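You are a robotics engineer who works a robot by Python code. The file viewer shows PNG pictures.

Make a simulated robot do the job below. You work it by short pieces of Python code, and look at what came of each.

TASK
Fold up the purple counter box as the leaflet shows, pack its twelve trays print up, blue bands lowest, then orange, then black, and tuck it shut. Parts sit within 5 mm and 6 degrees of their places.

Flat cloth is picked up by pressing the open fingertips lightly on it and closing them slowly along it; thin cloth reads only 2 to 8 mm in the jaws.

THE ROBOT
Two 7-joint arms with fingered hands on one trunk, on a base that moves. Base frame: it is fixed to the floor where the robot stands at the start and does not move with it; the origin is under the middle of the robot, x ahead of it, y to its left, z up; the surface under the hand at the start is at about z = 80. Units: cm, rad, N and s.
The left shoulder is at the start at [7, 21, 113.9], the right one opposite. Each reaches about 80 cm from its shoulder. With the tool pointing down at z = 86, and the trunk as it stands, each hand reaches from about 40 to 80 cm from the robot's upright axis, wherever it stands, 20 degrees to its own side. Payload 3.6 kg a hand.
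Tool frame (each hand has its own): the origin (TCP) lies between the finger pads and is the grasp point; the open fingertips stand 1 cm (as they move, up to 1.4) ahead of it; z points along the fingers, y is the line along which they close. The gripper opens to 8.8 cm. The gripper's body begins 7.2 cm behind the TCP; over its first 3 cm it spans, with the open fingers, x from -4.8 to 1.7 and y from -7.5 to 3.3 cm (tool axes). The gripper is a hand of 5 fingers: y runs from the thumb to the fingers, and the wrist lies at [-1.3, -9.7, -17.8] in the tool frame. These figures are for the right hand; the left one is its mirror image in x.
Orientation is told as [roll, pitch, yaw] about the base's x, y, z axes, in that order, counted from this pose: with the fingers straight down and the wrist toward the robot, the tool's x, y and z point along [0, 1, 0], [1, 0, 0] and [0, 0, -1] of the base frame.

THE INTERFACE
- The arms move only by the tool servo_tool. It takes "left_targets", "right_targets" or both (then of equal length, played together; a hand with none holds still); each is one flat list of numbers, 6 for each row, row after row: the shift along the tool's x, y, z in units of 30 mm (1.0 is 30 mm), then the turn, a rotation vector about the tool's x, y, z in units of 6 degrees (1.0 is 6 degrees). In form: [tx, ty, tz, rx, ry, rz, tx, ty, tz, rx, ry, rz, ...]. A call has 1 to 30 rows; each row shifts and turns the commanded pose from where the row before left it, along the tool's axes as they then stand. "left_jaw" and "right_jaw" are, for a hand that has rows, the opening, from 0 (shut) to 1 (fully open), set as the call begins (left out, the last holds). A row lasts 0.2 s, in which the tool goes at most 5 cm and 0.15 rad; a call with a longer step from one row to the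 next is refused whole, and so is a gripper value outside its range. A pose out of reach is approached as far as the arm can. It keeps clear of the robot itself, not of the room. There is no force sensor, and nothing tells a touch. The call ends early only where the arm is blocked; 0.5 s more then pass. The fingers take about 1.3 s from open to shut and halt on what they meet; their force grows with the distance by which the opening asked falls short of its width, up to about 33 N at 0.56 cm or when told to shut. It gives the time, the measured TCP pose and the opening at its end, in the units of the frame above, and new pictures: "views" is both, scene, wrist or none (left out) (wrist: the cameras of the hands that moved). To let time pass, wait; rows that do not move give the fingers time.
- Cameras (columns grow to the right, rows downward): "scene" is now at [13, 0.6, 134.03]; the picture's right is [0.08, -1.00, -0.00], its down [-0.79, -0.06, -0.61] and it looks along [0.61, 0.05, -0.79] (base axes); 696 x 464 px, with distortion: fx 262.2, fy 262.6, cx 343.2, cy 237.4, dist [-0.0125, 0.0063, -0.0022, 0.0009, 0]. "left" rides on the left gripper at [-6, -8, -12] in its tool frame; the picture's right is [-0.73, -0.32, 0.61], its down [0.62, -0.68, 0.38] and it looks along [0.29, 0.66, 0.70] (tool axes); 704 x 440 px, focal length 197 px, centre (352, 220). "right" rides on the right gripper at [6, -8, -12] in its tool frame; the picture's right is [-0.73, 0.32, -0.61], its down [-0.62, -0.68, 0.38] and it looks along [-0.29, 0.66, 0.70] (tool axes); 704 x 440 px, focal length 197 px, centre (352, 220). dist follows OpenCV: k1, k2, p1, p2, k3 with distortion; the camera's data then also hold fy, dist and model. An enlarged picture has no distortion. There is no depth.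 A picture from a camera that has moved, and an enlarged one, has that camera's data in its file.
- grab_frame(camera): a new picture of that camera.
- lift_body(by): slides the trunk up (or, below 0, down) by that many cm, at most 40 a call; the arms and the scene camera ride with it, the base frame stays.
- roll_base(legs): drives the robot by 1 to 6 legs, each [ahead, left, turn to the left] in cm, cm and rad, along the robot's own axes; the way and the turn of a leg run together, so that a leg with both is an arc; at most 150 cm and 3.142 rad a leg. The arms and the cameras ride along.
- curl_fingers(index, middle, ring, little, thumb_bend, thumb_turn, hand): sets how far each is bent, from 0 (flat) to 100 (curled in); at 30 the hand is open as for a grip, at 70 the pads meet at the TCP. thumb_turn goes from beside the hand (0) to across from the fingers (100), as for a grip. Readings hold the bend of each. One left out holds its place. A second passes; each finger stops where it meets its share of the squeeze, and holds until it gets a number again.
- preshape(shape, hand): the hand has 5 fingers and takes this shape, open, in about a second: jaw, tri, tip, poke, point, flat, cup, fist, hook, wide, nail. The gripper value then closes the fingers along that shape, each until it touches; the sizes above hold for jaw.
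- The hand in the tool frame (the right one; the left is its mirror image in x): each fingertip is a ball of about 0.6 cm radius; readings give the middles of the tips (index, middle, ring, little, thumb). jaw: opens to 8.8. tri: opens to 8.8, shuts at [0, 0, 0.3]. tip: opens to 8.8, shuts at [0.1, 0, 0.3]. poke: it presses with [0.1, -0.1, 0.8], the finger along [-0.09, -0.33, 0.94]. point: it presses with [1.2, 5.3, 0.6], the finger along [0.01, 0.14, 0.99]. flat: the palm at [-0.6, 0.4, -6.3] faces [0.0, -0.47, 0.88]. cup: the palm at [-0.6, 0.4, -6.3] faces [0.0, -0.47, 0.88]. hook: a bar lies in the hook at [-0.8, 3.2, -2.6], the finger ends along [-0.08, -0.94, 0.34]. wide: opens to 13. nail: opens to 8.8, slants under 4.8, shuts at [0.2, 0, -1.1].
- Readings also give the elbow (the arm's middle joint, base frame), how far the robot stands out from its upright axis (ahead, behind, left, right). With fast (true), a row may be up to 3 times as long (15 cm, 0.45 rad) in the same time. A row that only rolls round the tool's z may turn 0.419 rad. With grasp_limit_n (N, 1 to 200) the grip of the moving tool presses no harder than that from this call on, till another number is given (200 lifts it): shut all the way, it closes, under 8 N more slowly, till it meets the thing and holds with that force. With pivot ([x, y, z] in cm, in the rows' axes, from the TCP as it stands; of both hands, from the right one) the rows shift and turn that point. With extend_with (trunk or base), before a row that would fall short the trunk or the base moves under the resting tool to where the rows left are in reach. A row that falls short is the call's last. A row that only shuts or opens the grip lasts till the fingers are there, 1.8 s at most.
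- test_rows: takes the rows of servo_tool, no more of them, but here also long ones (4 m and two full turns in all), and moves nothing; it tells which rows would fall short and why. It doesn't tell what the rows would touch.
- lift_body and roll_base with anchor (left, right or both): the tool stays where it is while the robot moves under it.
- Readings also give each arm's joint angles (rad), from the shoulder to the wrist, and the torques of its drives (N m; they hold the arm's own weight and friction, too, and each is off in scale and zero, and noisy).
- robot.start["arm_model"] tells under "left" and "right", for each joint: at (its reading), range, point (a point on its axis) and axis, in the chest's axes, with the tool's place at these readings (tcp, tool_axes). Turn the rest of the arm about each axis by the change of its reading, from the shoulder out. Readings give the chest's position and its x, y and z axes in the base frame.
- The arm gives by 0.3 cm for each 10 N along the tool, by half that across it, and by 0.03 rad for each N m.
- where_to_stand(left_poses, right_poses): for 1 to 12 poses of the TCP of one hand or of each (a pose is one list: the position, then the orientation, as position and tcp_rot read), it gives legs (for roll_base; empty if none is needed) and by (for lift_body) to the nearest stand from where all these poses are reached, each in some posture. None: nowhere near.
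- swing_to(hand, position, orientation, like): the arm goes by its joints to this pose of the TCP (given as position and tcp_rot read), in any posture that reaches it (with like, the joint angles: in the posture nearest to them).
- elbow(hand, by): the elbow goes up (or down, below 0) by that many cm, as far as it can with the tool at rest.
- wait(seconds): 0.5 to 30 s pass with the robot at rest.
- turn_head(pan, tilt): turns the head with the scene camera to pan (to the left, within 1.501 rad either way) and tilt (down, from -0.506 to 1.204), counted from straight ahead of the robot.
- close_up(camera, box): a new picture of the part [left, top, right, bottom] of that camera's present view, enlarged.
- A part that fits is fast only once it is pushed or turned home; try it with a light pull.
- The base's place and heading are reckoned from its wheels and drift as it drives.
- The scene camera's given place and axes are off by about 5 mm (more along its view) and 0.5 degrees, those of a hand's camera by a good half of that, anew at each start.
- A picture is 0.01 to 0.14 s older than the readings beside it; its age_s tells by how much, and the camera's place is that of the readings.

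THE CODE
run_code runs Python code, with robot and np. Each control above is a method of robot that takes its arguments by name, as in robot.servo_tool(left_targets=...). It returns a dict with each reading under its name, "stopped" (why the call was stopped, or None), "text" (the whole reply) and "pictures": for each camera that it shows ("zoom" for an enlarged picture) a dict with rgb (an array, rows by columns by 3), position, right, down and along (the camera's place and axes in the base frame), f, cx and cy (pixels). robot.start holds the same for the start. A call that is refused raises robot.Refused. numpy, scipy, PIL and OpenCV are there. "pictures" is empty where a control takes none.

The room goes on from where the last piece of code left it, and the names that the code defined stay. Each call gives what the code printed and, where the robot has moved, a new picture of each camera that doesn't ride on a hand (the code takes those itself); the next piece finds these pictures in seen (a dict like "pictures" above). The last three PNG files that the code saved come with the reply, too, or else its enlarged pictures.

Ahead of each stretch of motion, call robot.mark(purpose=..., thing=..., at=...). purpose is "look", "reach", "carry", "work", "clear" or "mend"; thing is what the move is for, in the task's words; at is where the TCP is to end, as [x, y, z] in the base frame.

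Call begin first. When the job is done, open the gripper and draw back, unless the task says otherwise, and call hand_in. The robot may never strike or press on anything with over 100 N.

Request:
begin()

```text
The code runs in /workdir/runs/start0.
time: 0.0
left_position: [52.27, 19.36, 112.56]
left_tcp_rot: [0.0, 0.001, 0.001]
left_finger_gap: 8.79
left_shape: jaw
left_bend: [30.0, 30.0, 30.0, 30.0, 30.0, 97.0]
left_fingertips: [[-0.49, 4.98, 0.27], [0.92, 5.01, 0.3], [2.24, 5.0, -0.05], [3.63, 4.81, -1.58], [0.0, -4.96, 0.11]]
left_joint angles: [2.082, 0.915, -1.665, 1.923, 1.421, -1.412, 1.026]
left_joint torques: [9.72, -2.55, 5.67, -2.46, -0.51, 0.4, 0.11]
left_elbow: [25.65, 43.57, 123.99]
right_position: [42.29, -21.55, 112.56]
right_tcp_rot: [0.001, 0.003, 0.0]
right_finger_gap: 8.73
right_shape: jaw
right_bend: [30.0, 30.0, 30.0, 30.0, 30.0, 97.0]
right_fingertips: [[0.5, 4.92, 0.18], [-0.96, 4.96, 0.31], [-2.25, 5.02, 0.07], [-3.59, 4.83, -1.58], [0.01, -5.02, 0.08]]
right_joint angles: [-0.108, 2.286, 0.515, 2.283, 1.752, -0.979, 1.098]
right_joint torques: [5.31, 4.0, 4.34, -2.69, -0.2, 0.36, 0.05]
right_elbow: [11.65, -43.13, 134.9]
trunk travel left (down, up): [-67.5, 26.5]
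robot x, y, heading: [-0.1, 0.0, -0.001]
stands out: [58.7, 26.7, 50.2, 50.8]
chest position: [0.15, 0.11, 113.91]
chest axes: [[1.0, 0.0, -0.0022], [0.0, 1.0, 0.0], [0.0022, 0.0, 1.0]]
head pan, tilt: [0.079, 0.908]
at 0 s; pictures: scene
```

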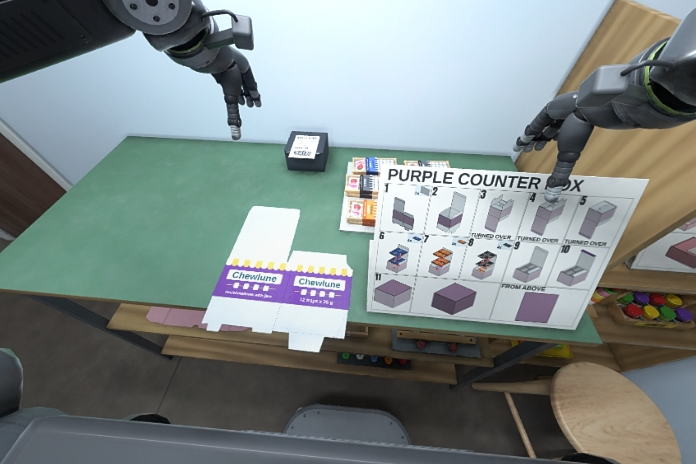

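```python
from PIL import Image
import cv2
def save(p,name):
    Image.fromarray(np.asarray(p['rgb']).astype(np.uint8)).save(name)
r=robot.close_up(camera='scene',box=[360,160,660,340]); print(r['text']); save(r['pictures']['zoom'],'a.png')
r=robot.close_up(camera='scene',box=[180,190,380,360]); save(r['pictures']['zoom'],'b.png')
r=robot.close_up(camera='scene',box=[270,115,470,245]); save(r['pictures']['zoom'],'c.png')
print({k:v for k,v in r['pictures']['zoom'].items() if k!='rgb'}, r['pictures']['zoom']['rgb'].shape)
print(robot.start.keys())
print(robot.start['arm_model'])
```

```text
2.31 times; it has an f, cx and cy of its own
{'position': array([ 13.  ,   0.6 , 134.03]), 'right': array([ 7.820e-02, -9.969e-01, -2.000e-04]), 'down': array([-0.7865, -0.0616, -0.6146]), 'along': array([ 0.6127,  0.0482, -0.7889]), 'f': 910.8, 'cx': 254.9, 'cy': 428.7, 'age_s': 0.035} (460, 696, 3)
dict_keys(['stopped', 'text', 'time', 'left_position', 'left_tcp_rot', 'left_finger_gap', 'left_shape', 'left_bend', 'left_fingertips', 'left_joint angles', 'left_joint torques', 'left_elbow', 'right_position', 'right_tcp_rot', 'right_finger_gap', 'right_shape', 'right_bend', 'right_fingertips', 'right_joint angles', 'right_joint torques', 'right_elbow', 'trunk travel left (down, up)', 'robot x, y, heading', 'stands out', 'chest position', 'chest axes', 'head pan, tilt', 'pictures', 'arm_model'])
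{'left': {'at': [2.08131, 0.91438, -1.66435, 1.92405, 1.42105, -1.41197, 1.02643], 'range': [[-1.15192, 2.96706], [-0.40143, 2.56563], [-2.56563, 2.56563], [0.03491, 2.51327], [-2.86234, 2.86234], [-1.41372, 1.41372], [-3.00197, 3.00197]], 'point': [[6.75, 14.24, 0.03], [6.75, 21.03, 0.03], [11.65, 28.32, 2.78], [25.2, 43.57, 10.1], [32.09, 37.25, 12.93], [42.06, 20.53, 16.56], [45.39, 20.54, 12.18]], 'axis': [[0.0, -1.0, 0.0], [-0.4905, 0.0, 0.8714], [-0.5318, -0.7922, -0.2993], [0.4239, 0.057, -0.9039], [-0.5039, 0.8442, -0.1831], [-0.681, -0.5186, -0.5171], [-0.6044, -0.0006, 0.7966]], 'slides': [False, False, False, False, False, False, False], 'tcp': [51.81, 19.28, -1.19], 'tool_axes': [[-0.001, 1.0, 0.0], [1.0, 0.001, 0.0033], [0.0033, 0.0, -1.0]]}, 'right': {'at': [-0.10751, 2.28656, 0.51522, 2.28359, 1.75161, -0.97861, 1.09711], 'range': [[-1.15192, 2.96706], [-0.40143, 2.56563], [-2.56563, 2.56563], [0.03491, 2.51327], [-2.86234, 2.86234], [-1.41372, 1.41372], [-3.00197, 3.00197]], 'point': [[6.75, -14.23, 0.03], [6.75, -21.03, 0.03], [7.39, -27.97, 6.04], [11.5, -43.23, 20.86], [19.33, -37.4, 20.81], [31.99, -22.79, 16.53], [35.31, -22.79, 12.15]], 'axis': [[0.0, -1.0, 0.0], [-0.9945, 0.0, 0.1051], [0.0689, -0.7546, 0.6526], [-0.421, 0.571, 0.7048], [0.6391, 0.7381, -0.2162], [0.7089, -0.4562, 0.5379], [0.6043, -0.0004, -0.7967]], 'slides': [False, False, False, False, False, False, False], 'tcp': [41.73, -21.53, -1.22], 'tool_axes': [[0.0004, 1.0, -0.0003], [1.0, -0.0004, 0.0031], [0.0031, -0.0003, -1.0]]}}
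at 0 s; pictures: a.png, b.png, c.png
```

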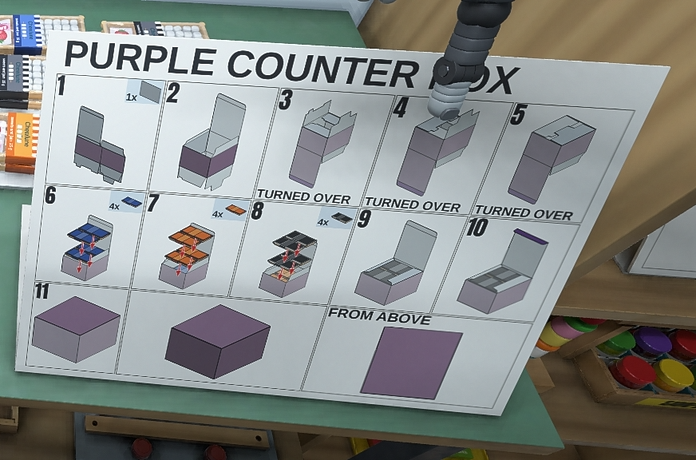

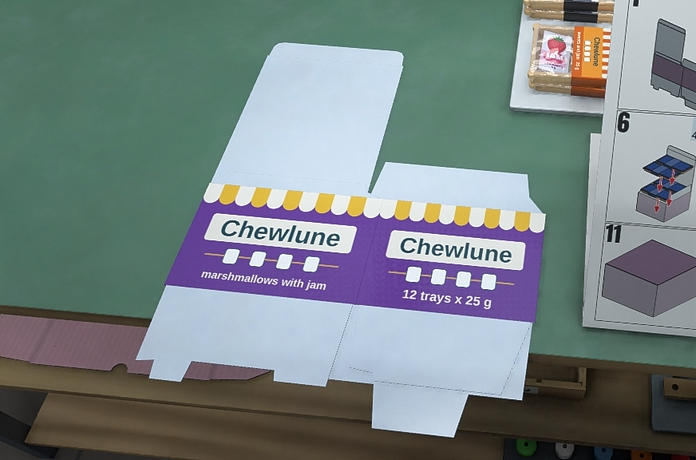

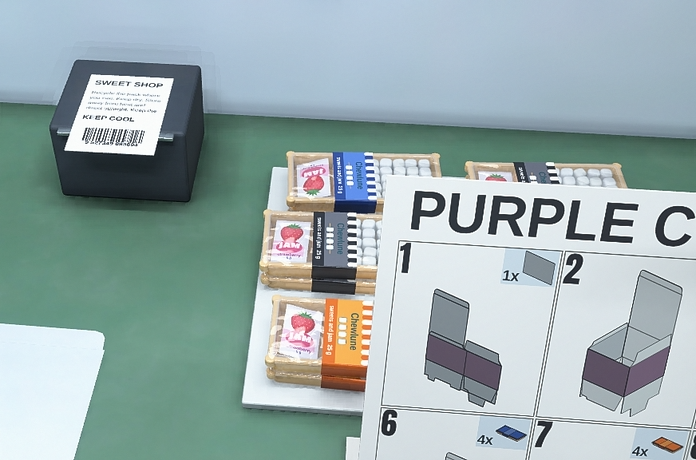

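```python
def zoom(box,name,cam='scene'):
    r=robot.close_up(camera=cam,box=box); p=r['pictures']['zoom']; save(p,name); return p
zoom([378,182,478,244],'a.png')
zoom([470,185,560,245],'b.png')
zoom([555,188,645,248],'c.png')
```

```text
at 0 s; pictures: a.png, b.png, c.png
```

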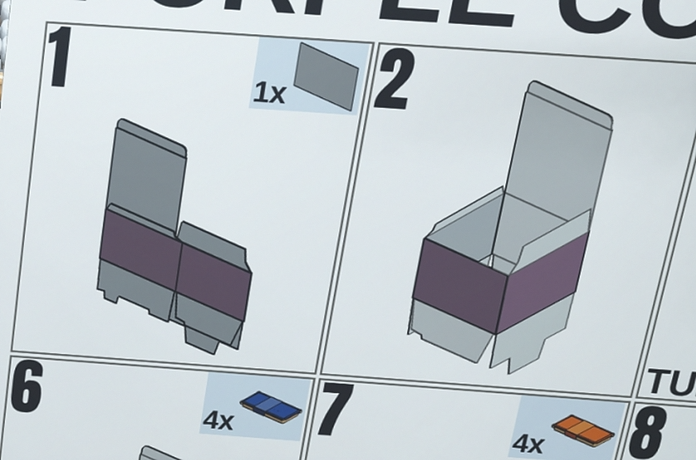

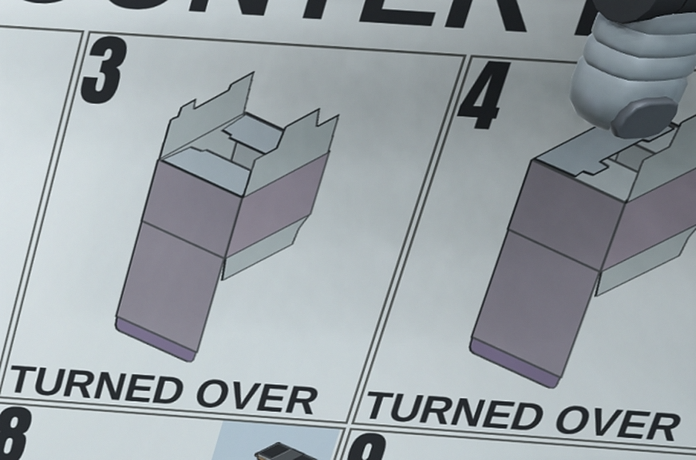

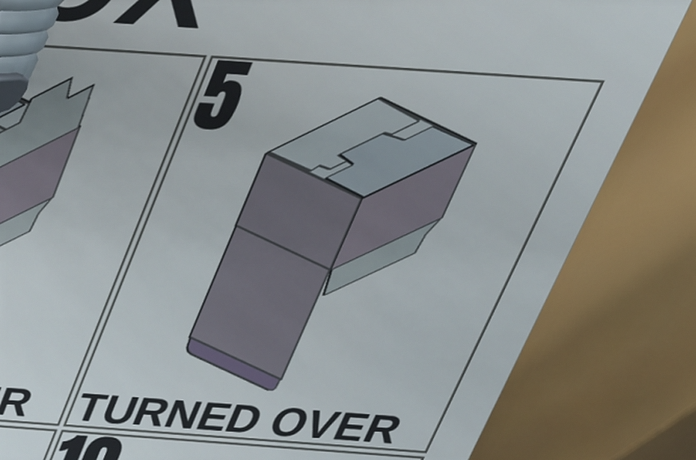

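```python
zoom([372,232,462,292],'a.png')
zoom([455,232,545,292],'b.png')
zoom([525,235,615,295],'c.png')
```

```text
at 0 s; pictures: a.png, b.png, c.png
```

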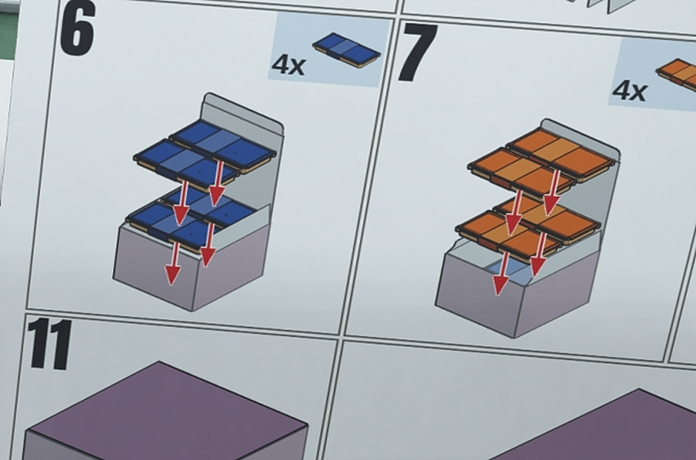

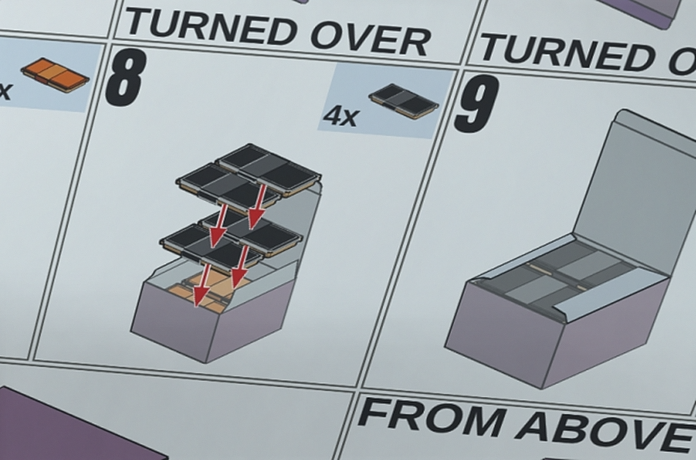

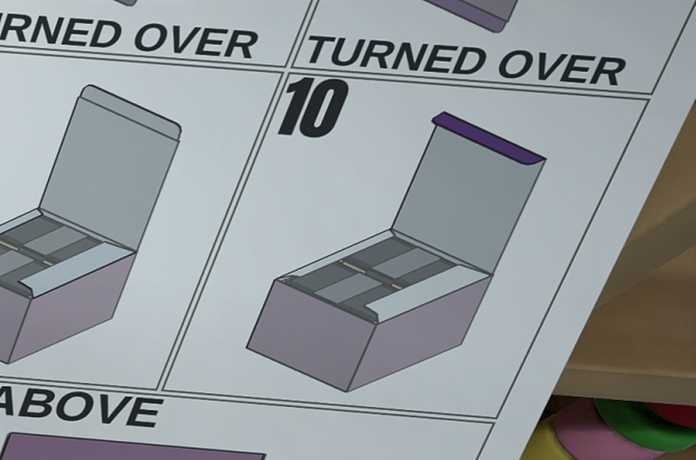

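```python
zoom([270,285,370,355],'a.png')
zoom([195,280,295,350],'b.png')
zoom([260,235,360,305],'c.png')
```

```text
at 0 s; pictures: a.png, b.png, c.png
```

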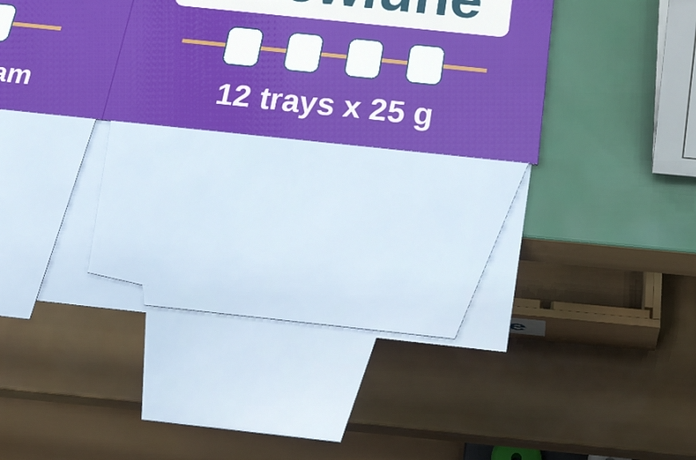

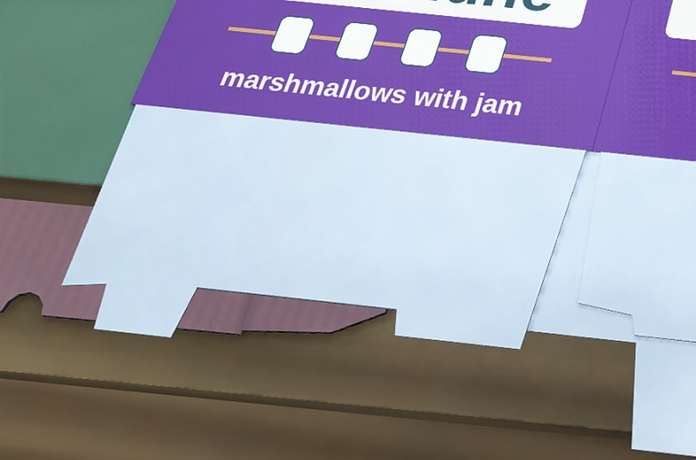

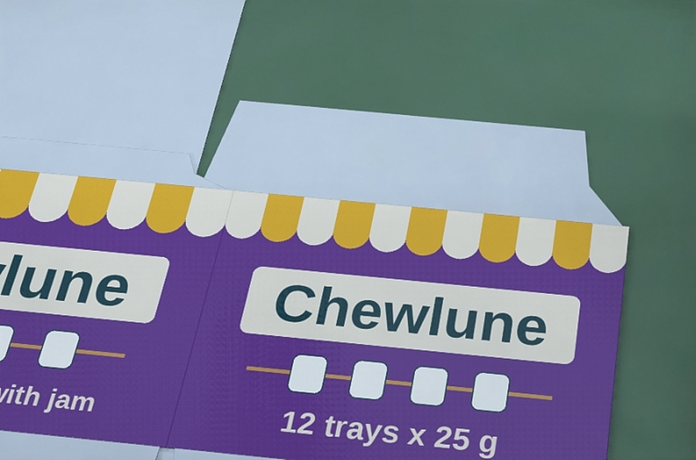

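```python
zoom([482,188,522,218],'a.png')
zoom([525,190,575,225],'b.png')
zoom([575,195,625,228],'c.png')
```

```text
at 0 s; pictures: a.png, b.png, c.png
```

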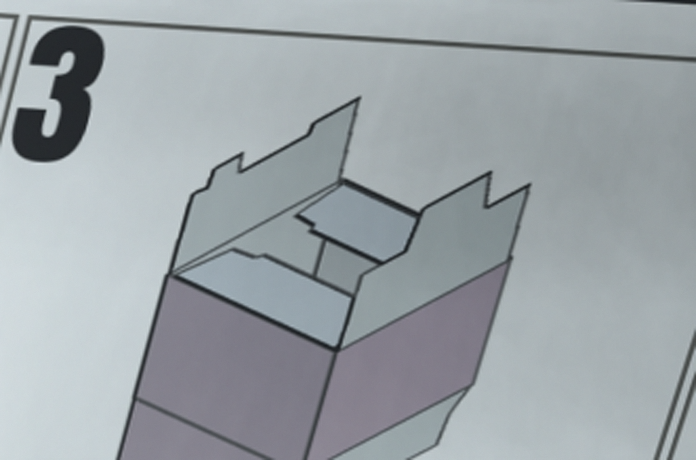

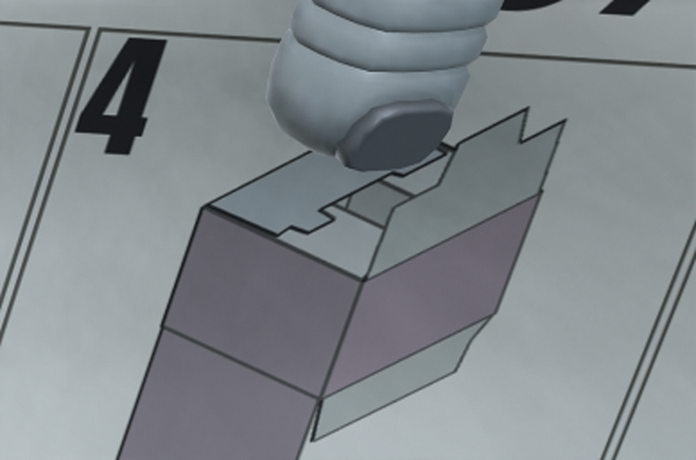

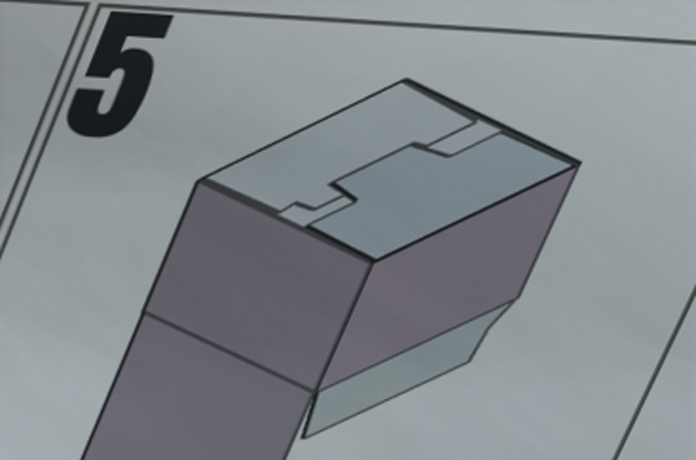

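```python
L0=robot.grab_frame(camera='left')['pictures']['left']; save(L0,'a.png')
R0=robot.grab_frame(camera='right')['pictures']['right']; save(R0,'b.png')
S0=robot.grab_frame(camera='scene')['pictures']['scene']
for p in (L0,R0,S0): print({k:v for k,v in p.items() if k!='rgb'})
```

```text
{'position': array([ 44.24,  13.27, 124.43]), 'right': array([-0.3224, -0.7266, -0.6067]), 'down': array([-0.6823,  0.6226, -0.3831]), 'along': array([ 0.6562,  0.2905, -0.6965]), 'f': 197.0, 'cx': 352.0, 'cy': 220.0, 'age_s': 0.016}
{'position': array([ 34.23, -15.64, 124.56]), 'right': array([ 0.325 , -0.7267,  0.6053]), 'down': array([-0.6821, -0.6234, -0.3823]), 'along': array([ 0.6551, -0.2886, -0.6982]), 'f': 197.0, 'cx': 352.0, 'cy': 220.0, 'age_s': 0.023}
{'position': array([ 13.  ,   0.6 , 134.03]), 'right': array([ 7.820e-02, -9.969e-01, -2.000e-04]), 'down': array([-0.7865, -0.0616, -0.6146]), 'along': array([ 0.6127,  0.0482, -0.7889]), 'f': 262.2, 'cx': 343.2, 'cy': 237.4, 'fy': 262.6, 'dist': array([-0.0125,  0.0063, -0.0022,  0.0009,  0.    ]), 'model': 'radial', 'age_s': 0.035}
at 0 s; pictures: a.png, b.png
```

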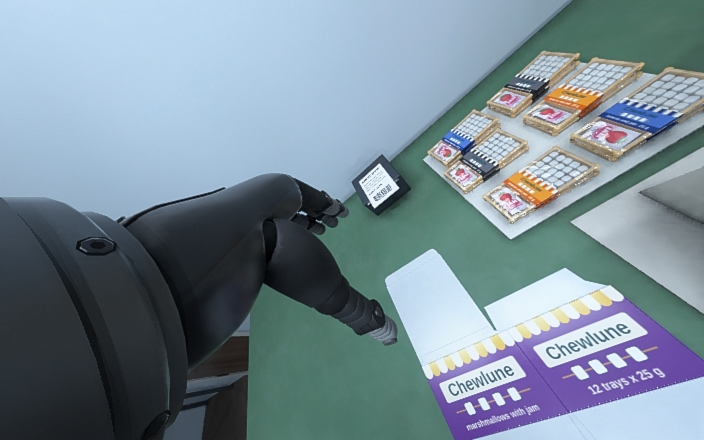

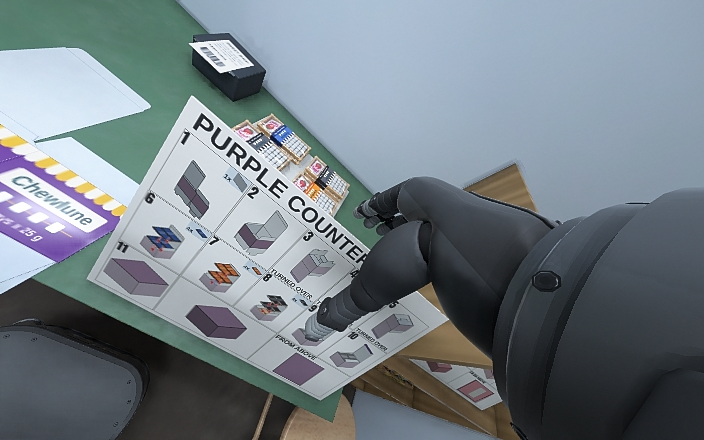

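```python
import numpy as np
from scipy.spatial.transform import Rotation as Rot
def ray(p,u,v):
    f=p['f']; fy=p.get('fy',f)
    if 'dist' in p and p['dist'] is not None:
        K=np.array([[f,0,p['cx']],[0,fy,p['cy']],[0,0,1.]])
        x,y=cv2.undistortPoints(np.array([[[u,v]]],float),K,np.array(p['dist'],float))[0,0]
    else:
        x=(u-p['cx'])/f; y=(v-p['cy'])/fy
    d=np.array(p['along'])+x*np.array(p['right'])+y*np.array(p['down'])
    return np.array(p['position'],float), d/np.linalg.norm(d)
def onz(p,u,v,z):
    o,d=ray(p,u,v); return o+d*(z-o[2])/d[2]
def onplane(p,u,v,P,n):
    o,d=ray(p,u,v); n=np.array(n,float); return o+d*((np.array(P)-o)@n)/(d@n)
def proj(p,X):
    X=np.atleast_2d(np.array(X,float))-np.array(p['position'])
    z=X@np.array(p['along']); x=X@np.array(p['right'])/z; y=X@np.array(p['down'])/z
    if 'dist' in p and p['dist'] is not None:
        k1,k2,p1,p2,k3=p['dist']; r2=x*x+y*y; s=1+k1*r2+k2*r2*r2+k3*r2**3
        x,y=x*s+2*p1*x*y+p2*(r2+2*x*x), y*s+p1*(r2+2*y*y)+2*p2*x*y
    return np.stack([p['cx']+p['f']*x,p['cy']+p.get('fy',p['f'])*y],1)
def tri(*obs):
    A=np.zeros((3,3));b=np.zeros(3);rs=[]
    for p,u,v in obs:
        o,d=ray(p,u,v); M=np.eye(3)-np.outer(d,d); A+=M; b+=M@o; rs.append((o,M))
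    X=np.linalg.solve(A,b)
    return X,[round(float(np.linalg.norm(M@(X-o))),2) for o,M in rs]
def ortho(p,z,xr,yr,s=20,grid=True):
    # picture up = +x, right = -y
    xs=np.arange(xr[1],xr[0],-1/s); ys=np.arange(yr[1],yr[0],-1/s)
    XX,YY=np.meshgrid(xs,ys,indexing='ij')
    uv=proj(p,np.stack([XX.ravel(),YY.ravel(),np.full(XX.size,z)],1))
    im=cv2.remap(np.asarray(p['rgb']).astype(np.uint8),uv[:,0].reshape(XX.shape).astype(np.float32),uv[:,1].reshape(XX.shape).astype(np.float32),cv2.INTER_CUBIC)
    im=np.ascontiguousarray(im)
    if grid:
        for x in range(int(np.ceil(xr[0]/5))*5,int(xr[1])+1,5):
            r=int(round((xr[1]-x)*s)); cv2.line(im,(0,r),(im.shape[1],r),(255,0,0),1); cv2.putText(im,str(x),(2,r-2),0,0.4,(255,0,0),1)
        for y in range(int(np.ceil(yr[0]/5))*5,int(yr[1])+1,5):
            c=int(round((yr[1]-y)*s)); cv2.line(im,(c,0),(c,im.shape[0]),(255,0,0),1); cv2.putText(im,str(y),(c+2,12),0,0.4,(255,0,0),1)
    return im
def sv(im,name): Image.fromarray(im).save(name)
np.set_printoptions(precision=2,suppress=True,linewidth=150)
ZL1=zoom([410,30,704,250],'a.png','left')
ZL2=zoom([370,230,704,440],'b.png','left')
ZS1=zoom([180,190,380,360],'c.png')
```

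```text
at 0 s; pictures: a.png, b.png, c.png
```

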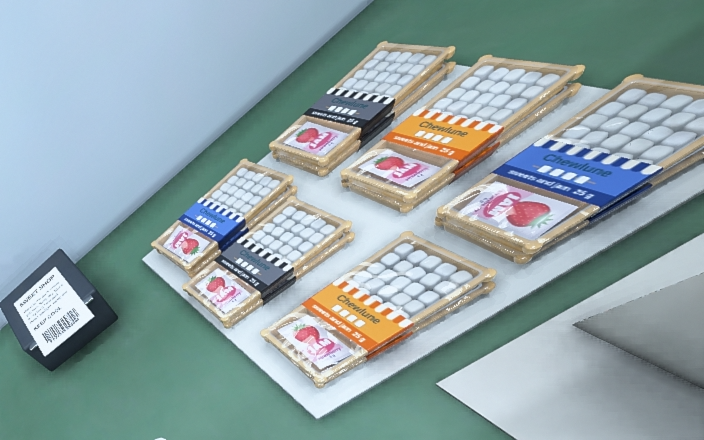

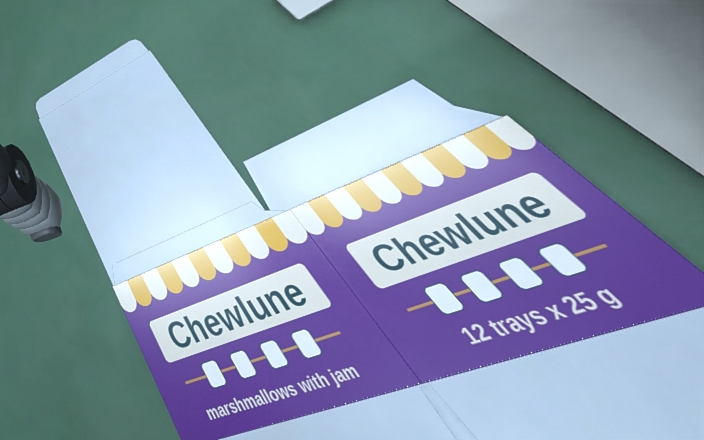

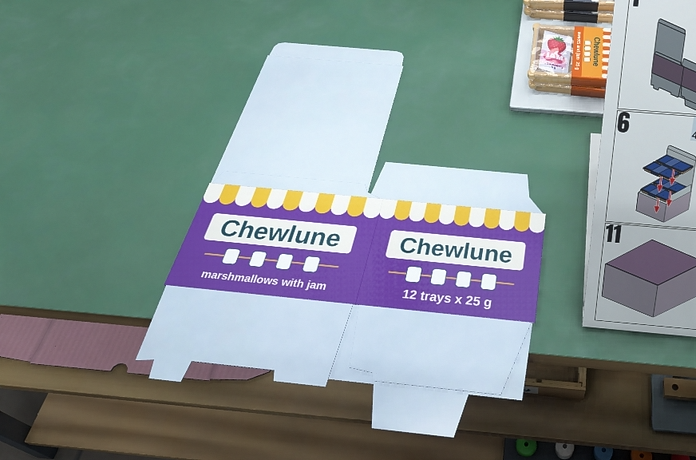

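```python
print(tri((ZL2,414,79),(ZS1,527,174)))
print(tri((ZL2,244,162),(ZS1,385,162)))
print(tri((ZL2,508,116),(ZS1,546,214)))
print(tri((ZL2,112,286),(ZS1,209,183)))
print(tri((ZL2,420,383),(ZS1,357,305)))
print(tri((ZL1,317,418),(ZS1,509,107)))
ZS2=zoom([180,190,380,360],'c.png')
im=ortho(ZS2,80.2,(20,72),(-2,38),s=20); sv(im,'a.png')
im=ortho(S0,80,(20,110),(-70,70),s=7); sv(im,'b.png')
im=ortho(ZL1,83.5,(55,95),(-42,2),s=20); sv(im,'c.png')
```

```text
(array([48.5 ,  2.85, 81.4 ]), [0.13, 0.13])
(array([48.9 , 15.84, 81.33]), [0.08, 0.08])
(array([44.5 ,  0.96, 81.32]), [0.18, 0.18])
(array([45.53, 31.17, 81.18]), [0.09, 0.09])
(array([35.18, 15.59, 80.99]), [0.23, 0.23])
(array([55.81,  5.06, 81.87]), [0.07, 0.07])
at 0 s; pictures: a.png, b.png, c.png
```

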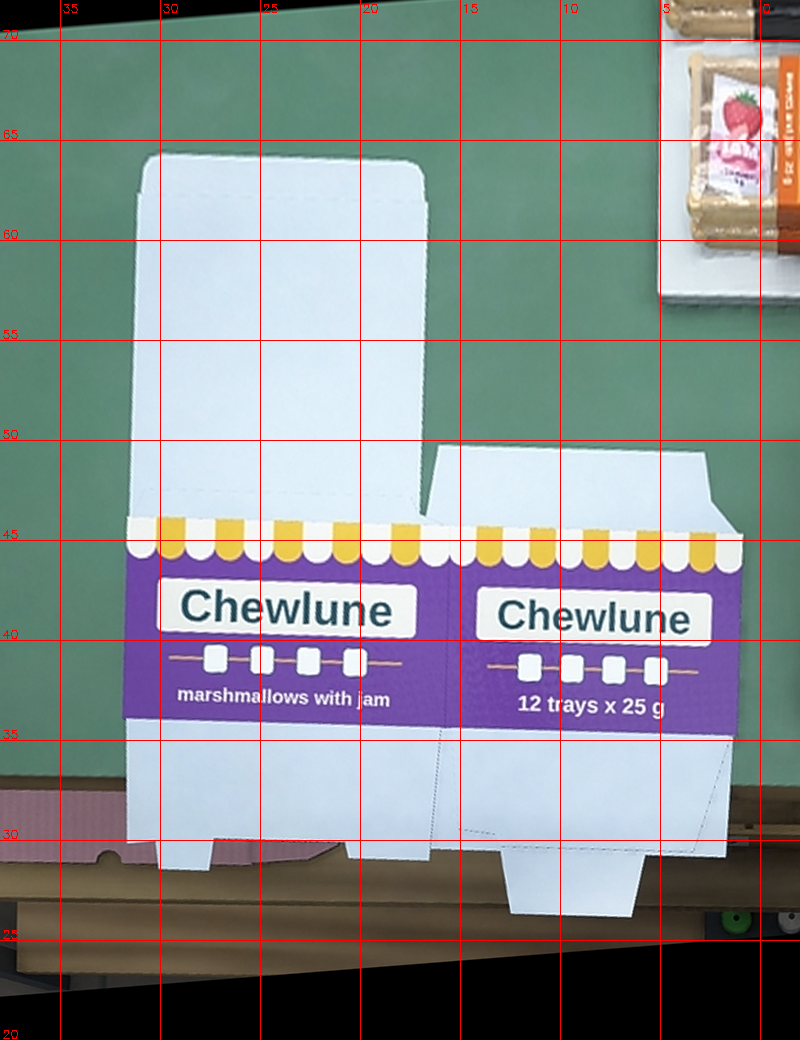

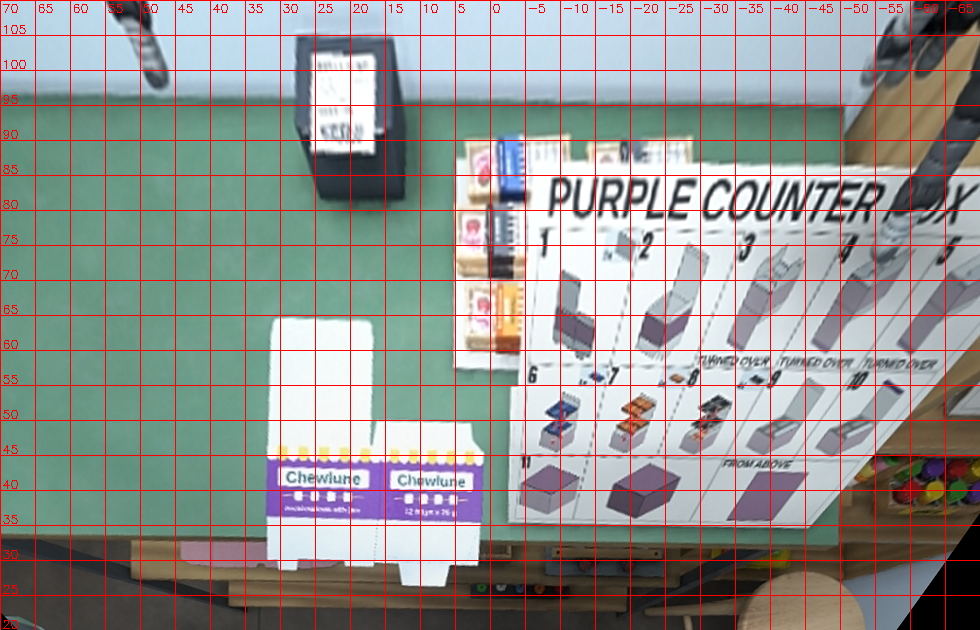

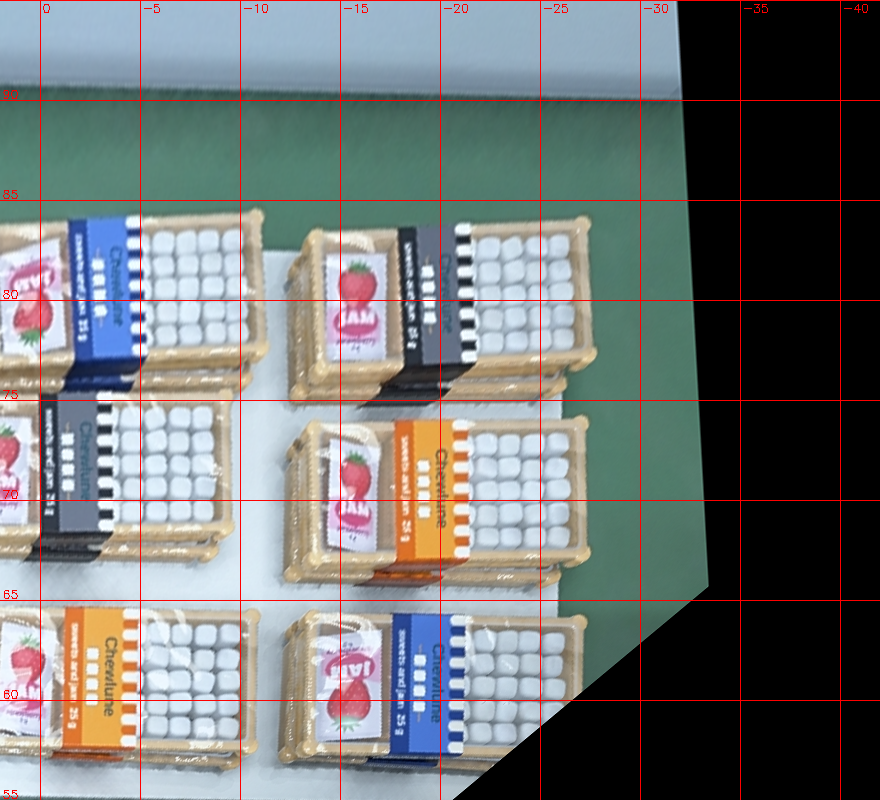

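```python
R0T=np.array([[0,1,0],[1,0,0],[0,0,-1.]]).T
def rpy2R(r): return Rot.from_euler('xyz',r).as_matrix()@R0T
def R2rpy(R): return Rot.from_matrix(R@R0T.T).as_euler('xyz')
ST=dict(robot.start)
def pose(h,st=None):
    st=st or ST
    return np.array(st[h+'_position'],float), rpy2R(st[h+'_tcp_rot'])
def tips(h,st=None):
    st=st or ST
    p,R=pose(h,st); return p+np.array(st[h+'_fingertips'])@R.T
def draw_tips(pic,name,hands=('left','right'),st=None,extra=None):
    im=np.ascontiguousarray(np.asarray(pic['rgb']).astype(np.uint8))
    for h in hands:
        for t in tips(h,st):
            dz=(t-pic['position'])@pic['along']
            if dz<1: continue
            u,v=proj(pic,t)[0]
            if abs(u)<3000 and abs(v)<3000: cv2.circle(im,(int(u*8),int(v*8)),int(8*0.6*pic['f']/dz),(255,0,0),1,cv2.LINE_AA,3)
    if extra is not None:
        for X in extra:
            u,v=proj(pic,X)[0]; cv2.drawMarker(im,(int(round(u)),int(round(v))),(0,255,0),cv2.MARKER_CROSS,8,1)
    sv(im,name)
p=zoom([280,170,440,370],'a.png','left'); draw_tips(p,'a.png',['left'])
p=zoom([270,170,430,370],'b.png','right'); draw_tips(p,'b.png',['right'])
p=zoom([190,40,310,150],'c.png','scene'); draw_tips(p,'c.png')
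```

```text
at 0 s; pictures: a.png, b.png, c.png
```

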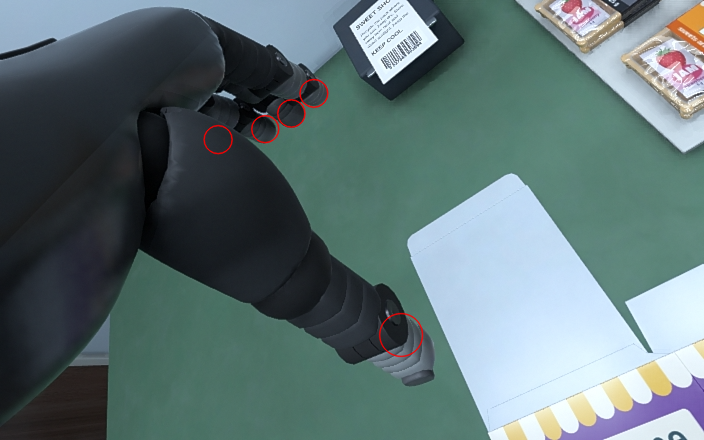

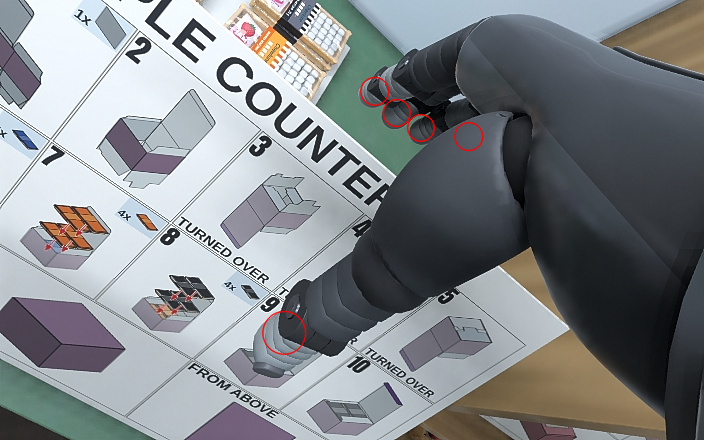

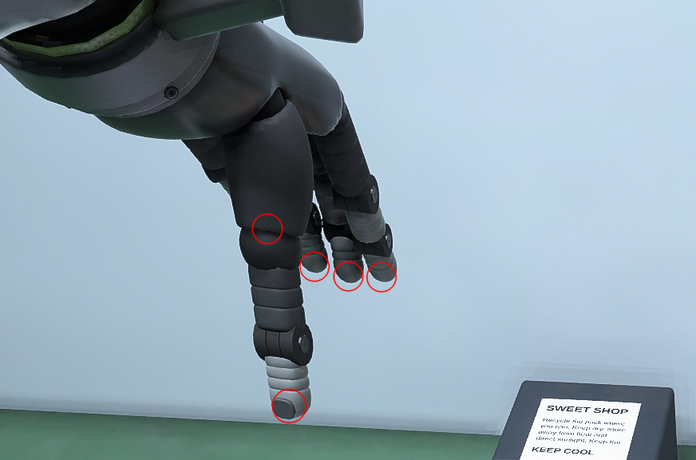

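```python
pl=zoom([280,170,440,370],'a.png','left'); ps=zoom([190,40,310,150],'c.png','scene')
P,R=pose('left')
for n,(a,b) in dict(nail=((418,378),(283,409)),disc=((392,312),(303,343)),idisc1=((280,62),(373,193)),idisc2=((308,75),(388,240))).items():
    X,e=tri((pl,*a),(ps,*b)); print(n,(X-P)@R,e)
ZR1=zoom([60,20,460,440],'a.png','right')
ZS3=zoom([340,150,680,370],'b.png')
ZS4=zoom([80,270,420,464],'c.png')
```

```text
nail [-0.36 -6.16 -0.52] [0.05, 0.05]
disc [-1.3  -5.08 -2.34] [0.04, 0.04]
idisc1 [-1.91  2.53 -3.99] [0.09, 0.09]
idisc2 [-1.59  3.74 -1.78] [0.07, 0.07]
at 0 s; pictures: a.png, b.png, c.png
```

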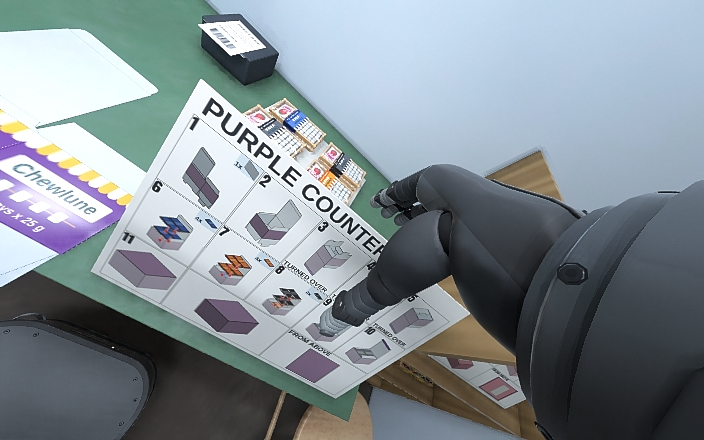

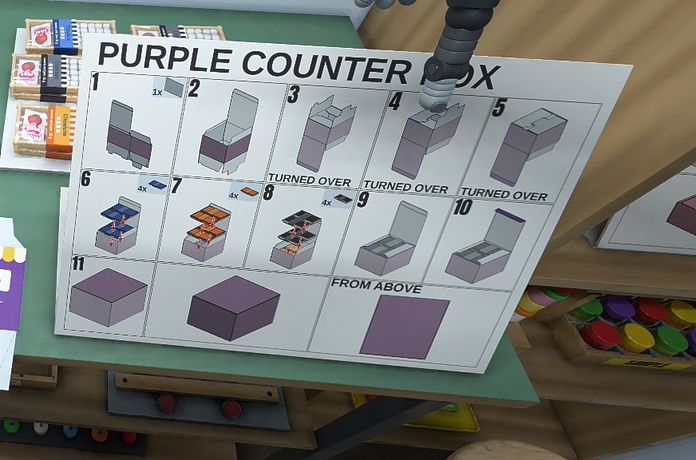

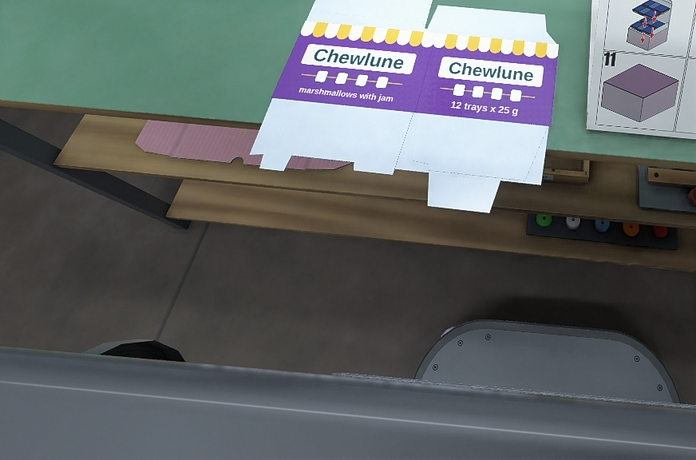

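```python
print('leaf TL',tri((ZR1,200,79),(ZS3,84,35)))
print('leaf BL',tri((ZR1,91,272),(ZS3,55,333)))
print('leaf BR',tri((ZR1,333,399),(ZS3,486,374)))
print('leaf TR',tri((ZR1,471,314),(ZS3,633,66)))
print('table FR',tri((ZR1,349,421),(ZS3,540,403)))
print('base front',onz(ZS4,545,322,25),onz(ZS4,545,322,35))
print('shelf', onz(ZS4,55,165,55),onz(ZS4,170,217,30))
print('dust',tri((ZR1,38,128),(ZS1,371,192)),tri((ZR1,70,122),(ZS1,385,162)))
AM=robot.start['arm_model']
def fk_all(h,q):
    m=AM[h]; T=np.eye(4); pts=[];axs=[]
    for i in range(7):
        a=np.array(m['axis'][i],float); a/=np.linalg.norm(a); c=np.array(m['point'][i],float)
        pts.append(T[:3,:3]@c+T[:3,3]); axs.append(T[:3,:3]@a)
        th=q[i]-m['at'][i]; K=np.array([[0,-a[2],a[1]],[a[2],0,-a[0]],[-a[1],a[0],0]])
        Rm=np.eye(3)+np.sin(th)*K+(1-np.cos(th))*K@K
        M=np.eye(4); M[:3,:3]=Rm; M[:3,3]=c-Rm@c; T=T@M
    p=T[:3,:3]@np.array(m['tcp'])+T[:3,3]; R=T[:3,:3]@np.array(m['tool_axes']).T
    return p,R,np.array(pts),np.array(axs)
def ik(h,p,R,q0,it=60,w0=0.02):
    rg=np.array(AM[h]['range']); q=np.array(q0,float); mid=rg.mean(1); half=(rg[:,1]-rg[:,0])/2
    for k in range(it):
        pc,Rc,pts,axs=fk_all(h,q)
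        e=np.r_[(p-pc)/30,Rot.from_matrix(R@Rc.T).as_rotvec()]
        J=np.vstack([np.cross(axs,pc-pts).T/30,axs.T])
        s=(q-mid)/half
        W=np.diag(1/(1+30*np.abs(s)**12))
        Jp=W@J.T@np.linalg.inv(J@W@J.T+1e-4*np.eye(6))
        dq=Jp@e+(np.eye(7)-Jp@J)@(-w0*10*s**5)*(k<it-8)
        n=np.abs(dq).max()
        if n>0.3: dq*=0.3/n
        q=np.clip(q+dq,rg[:,0],rg[:,1])
    pc,Rc,pts,axs=fk_all(h,q)
    return q,np.linalg.norm(p-pc),np.degrees(np.linalg.norm(Rot.from_matrix(R@Rc.T).as_rotvec())),np.minimum(q-rg[:,0],rg[:,1]-q).min(),pts
for h in ('left','right'):
    p,R,pts,_=fk_all(h,ST[h+'_joint angles']); print(p+ST['chest position'],ST[h+'_position'],np.linalg.norm(pts[3]-pts[1]),np.linalg.norm(pts[5]-pts[3]))
```

```text
leaf TL (array([ 49.27,  -2.82, 107.19]), [0.05, 0.05])
leaf BL (array([34.52, -2.59, 82.11]), [0.0, 0.0])
leaf BR (array([ 33.1 , -42.07,  83.72]), [0.39, 0.39])
leaf TR (array([ 47.38, -42.67, 108.12]), [0.14, 0.14])
table FR (array([ 31.39, -47.73,  81.83]), [0.14, 0.14])
base front [22.7   0.36 25.  ] [21.81  0.38 35.  ]
shelf [33.92 74.19 55.  ] [33.11 70.31 30.  ]
dust (array([45.75, 16.42, 81.18]), [0.02, 0.02]) (array([48.67, 15.64, 81.64]), [0.05, 0.05])
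[ 51.99  19.45 112.74] [52.27, 19.36, 112.56] 30.819783004671397 29.27170643838863
[ 41.89 -21.43 112.68] [42.29, -21.55, 112.56] 30.810572797605197 29.26401527449562
at 0 s; pictures: none, as the robot has not moved
```

```python
A=zoom([195,262,311,339],'a.png'); B=zoom([262,280,378,357],'a.png'); C=zoom([255,232,371,309],'a.png'); D=zoom([210,198,326,275],'a.png')
def mosaic(ps,z,xr,yr,s):
    out=None
    for p in ps:
        im=ortho(p,z,xr,yr,s,grid=False); m=ortho(dict(p,rgb=np.full(p['rgb'].shape,255,np.uint8)),z,xr,yr,s,grid=False)[...,0]>250
        m=cv2.erode(m.astype(np.uint8),np.ones((5,5)))>0
        if out is None: out=im
        else: out[m]=im[m]
    return out
def ticks(im,xr,yr,s):
    for x in range(int(np.ceil(xr[0])),int(xr[1])+1):
        r=int(round((xr[1]-x)*s)); cv2.line(im,(0,r),(12 if x%5 else 25,r),(255,0,0),1)
        if x%5==0: cv2.putText(im,str(x),(26,r+4),0,0.4,(255,0,0),1)
    for y in range(int(np.ceil(yr[0])),int(yr[1])+1):
        c=int(round((yr[1]-y)*s)); cv2.line(im,(c,0),(c,12 if y%5 else 25),(255,0,0),1)
        if y%5==0: cv2.putText(im,str(y),(c+2,36),0,0.4,(255,0,0),1)
    return im
im=mosaic([ZS2,D,C,A,B],81.1,(24,52),(-1,34),30)
g=cv2.createCLAHE(3.0,(4,4)).apply(cv2.cvtColor(im,cv2.COLOR_RGB2GRAY))
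sv(ticks(cv2.cvtColor(g,cv2.COLOR_GRAY2RGB),(24,52),(-1,34),30),'a.png')
```

```text
at 0 s; pictures: a.png
```

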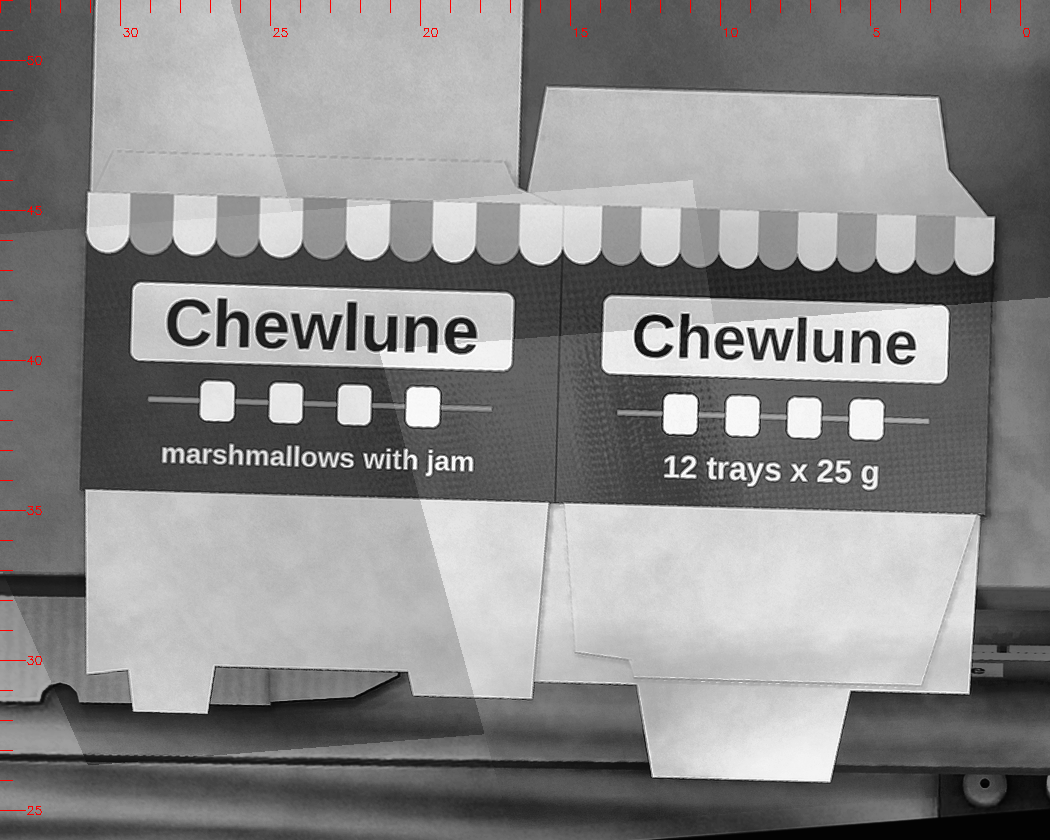

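```python
def frame(z,y):
    z=np.array(z,float); z/=np.linalg.norm(z); y=np.array(y,float); y=y-z*(y@z); y/=np.linalg.norm(y); return np.stack([np.cross(y,z),y,z],1)
def rot(ax,deg):
    ax=np.array(ax,float); return Rot.from_rotvec(ax/np.linalg.norm(ax)*np.radians(deg)).as_matrix()
rng=np.random.default_rng(0)
def tochest(p,R,stand):
    bx,by,hd,cz=stand; Q=rot([0,0,1],np.degrees(hd)); return Q.T@(np.array(p,float)-[bx,by,cz]),Q.T@R
def best_path(h,poses,stand,n=8,q0=None):
    rg=np.array(AM[h]['range']); best=None
    for k in range(n):
        q=rg[:,0]+(rg[:,1]-rg[:,0])*(0.15+0.7*rng.random(7)) if q0 is None else np.array(q0)
        qs=[];mm=9;ee=0;els=[]
        for i,(p,R) in enumerate(poses):
            q,ep,er,m,pts=ik(h,*tochest(p,R,stand),q,it=40 if i==0 else 20); qs.append(q); mm=min(mm,m); ee=max(ee,ep+er/3); els.append(pts[3])
            if ee>1: break
        sc=mm if ee<0.3 else -ee
        if best is None or sc>best[0]: best=(sc,np.array(qs),np.array(els))
        if q0 is not None: break
    return best
O=np.array([35.3,16.93,81.05]); a=np.array([0.9996,-0.028,0]); P0=np.array([27.4,9.25,81.05])
def openposes(R0,angs=(0,30,60,90,120,140)):
    return [(O+rot(a,-t)@(P0-O),rot(a,-t)@R0) for t in angs]
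import time
for h,nm,R0_ in [('left','down',frame(a,[0,0,1])),('left','up',frame(a,[0,0,-1])),('right','down',frame(a,[0,0,1])),('right','up',frame(a,[0,0,-1]))]:
    for stand in [(-25,10,0,114),(-25,22,0,114),(-25,10,0,100),(-25,22,0,100),(-35,22,0,105)]:
        b=best_path(h,openposes(R0_),stand,n=5); print(h,nm,stand,round(b[0],2),b[1][0],b[1][-1],b[2][0])
```

```text
left down (-25, 10, 0, 114) 0.21 [ 0.14 -0.09 -0.63  1.04  0.53  1.15 -0.62] [-0.03 -0.13 -0.39  1.96  2.27  1.15 -0.06] [ 13.46  16.52 -29.71]
left down (-25, 22, 0, 114) -5.45 [ 0.45 -0.4  -0.78  0.31 -2.48 -1.41  2.5 ] [ 0.45 -0.4  -0.78  0.31 -2.48 -1.41  2.5 ] [ 20.56   7.17 -23.78]
left down (-25, 10, 0, 100) 0.01 [ 0.3   0.19 -0.97  1.66 -1.93 -1.02  1.9 ] [ 0.15 -0.37 -0.34  2.2  -0.88 -1.4   2.65] [ 17.29  24.57 -28.71]
left down (-25, 22, 0, 100) -2.93 [ 0.41 -0.14 -1.08  1.29 -1.97 -1.14  1.87] [ 0.3  -0.4  -0.78  1.57 -1.61 -1.41  2.6 ] [ 20.03  14.31 -26.96]
left down (-35, 22, 0, 105) -4.57 [ 0.78 -0.4  -1.23  0.33  1.32  1.35 -0.72] [ 0.77 -0.4  -1.04  0.45  1.42  1.41 -0.5 ] [ 26.56   6.52 -18.59]
left up (-25, 10, 0, 114) -6.93 [ 1.57 -0.02 -2.38  1.75 -2.7   1.28  2.35] [ 1.74  0.11 -2.48  1.97 -2.86  1.11  2.98] [37.39 18.5  -2.09]
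left up (-25, 22, 0, 114) 0.09 [ 1.36 -0.25 -2.16  1.36  0.5  -1.32 -1.06] [ 0.45  0.46 -1.23  1.57 -1.89 -0.9   1.59] [34.95 11.18 -7.56]
left up (-25, 10, 0, 100) -1.76 [ 0.14 -0.4  -0.53  2.01 -0.63 -1.41 -2.9 ] [ 0.19 -0.37 -0.4   2.17 -0.21 -1.41 -2.66] [ 13.13   7.68 -27.01]
left up (-25, 22, 0, 100) 0.14 [ 1.87 -0.26 -2.14  1.63  0.91 -1.27 -1.  ] [ 0.52  0.54 -1.08  2.   -1.4  -0.71  1.08] [34.87 10.67  7.21]
left up (-35, 22, 0, 105) -4.91 [ 1.54 -0.22 -2.05  1.16 -2.43  1.12  1.81] [ 0.87  0.18 -1.04  1.64 -2.86  0.82  1.85] [36.05 11.72 -2.14]
right down (-25, 10, 0, 114) 0.25 [ 0.12 -0.1  -0.59  1.06  0.53  1.16 -0.65] [ 0.51 -0.03 -1.09  1.63 -0.31 -1.08 -1.48] [ 12.93 -16.43 -29.8 ]
right down (-25, 22, 0, 114) 0.36 [-0.02  0.03 -0.3   1.28  0.33  1.01 -0.36] [ 0.53  0.37 -1.1   1.94 -0.14 -1.05 -1.43] [  8.99 -21.16 -30.7 ]
right down (-25, 10, 0, 100) 0.2 [ 0.26  0.19 -0.92  1.67 -1.95 -1.02  1.88] [ 1.83 -0.01 -1.98  1.83  0.52 -1.16 -0.44] [ 16.39 -24.43 -29.03]
right down (-25, 22, 0, 100) 0.23 [ 0.17  0.5  -0.78  1.85 -1.87 -0.98  2.03] [ 1.73  0.43 -1.93  2.15  0.36 -1.17 -0.59] [ 13.59 -33.84 -27.14]
right down (-35, 22, 0, 105) 0.41 [ 0.24  0.05 -0.33  1.3   0.51  0.77 -0.48] [ 1.06  0.39 -1.27  1.73  0.25 -1.   -1.32] [ 16.89 -21.76 -29.05]
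right up (-25, 10, 0, 114) -9.32 [ 1.57 -0.01 -2.39  1.76 -2.68  1.3   2.38] [ 1.74 -0.4  -2.57  1.42 -1.91  1.41  1.58] [ 37.42 -18.84  -1.95]
right up (-25, 22, 0, 114) 0.07 [-0.08 -0.09 -0.26  1.98  2.79  1.02  0.27] [ 0.15 -0.28 -0.62  1.12  0.87  1.29 -0.41] [  7.06 -17.38 -30.56]
right up (-25, 10, 0, 100) -5.34 [ 0.13 -0.4  -0.52  2.02 -0.67 -1.41 -2.88] [ 0.24 -0.4  -0.64  1.88 -1.03 -1.41 -3.  ] [ 12.97  -7.72 -27.05]
right up (-25, 22, 0, 100) -4.65 [-1.15  2.57  0.81  2.25  0.49 -1.27 -0.99] [-1.15  2.57  0.81  2.25  0.49 -1.27 -0.99] [ 32.1  -35.96   9.18]
right up (-35, 22, 0, 105) -1.05 [ 1.67  0.5  -2.18  1.8  -2.7   1.05  1.91] [ 1.96 -0.15 -2.57  1.59 -2.13  1.41  1.39] [ 34.79 -33.72   1.29]
at 0 s; pictures: none, as the robot has not moved
```

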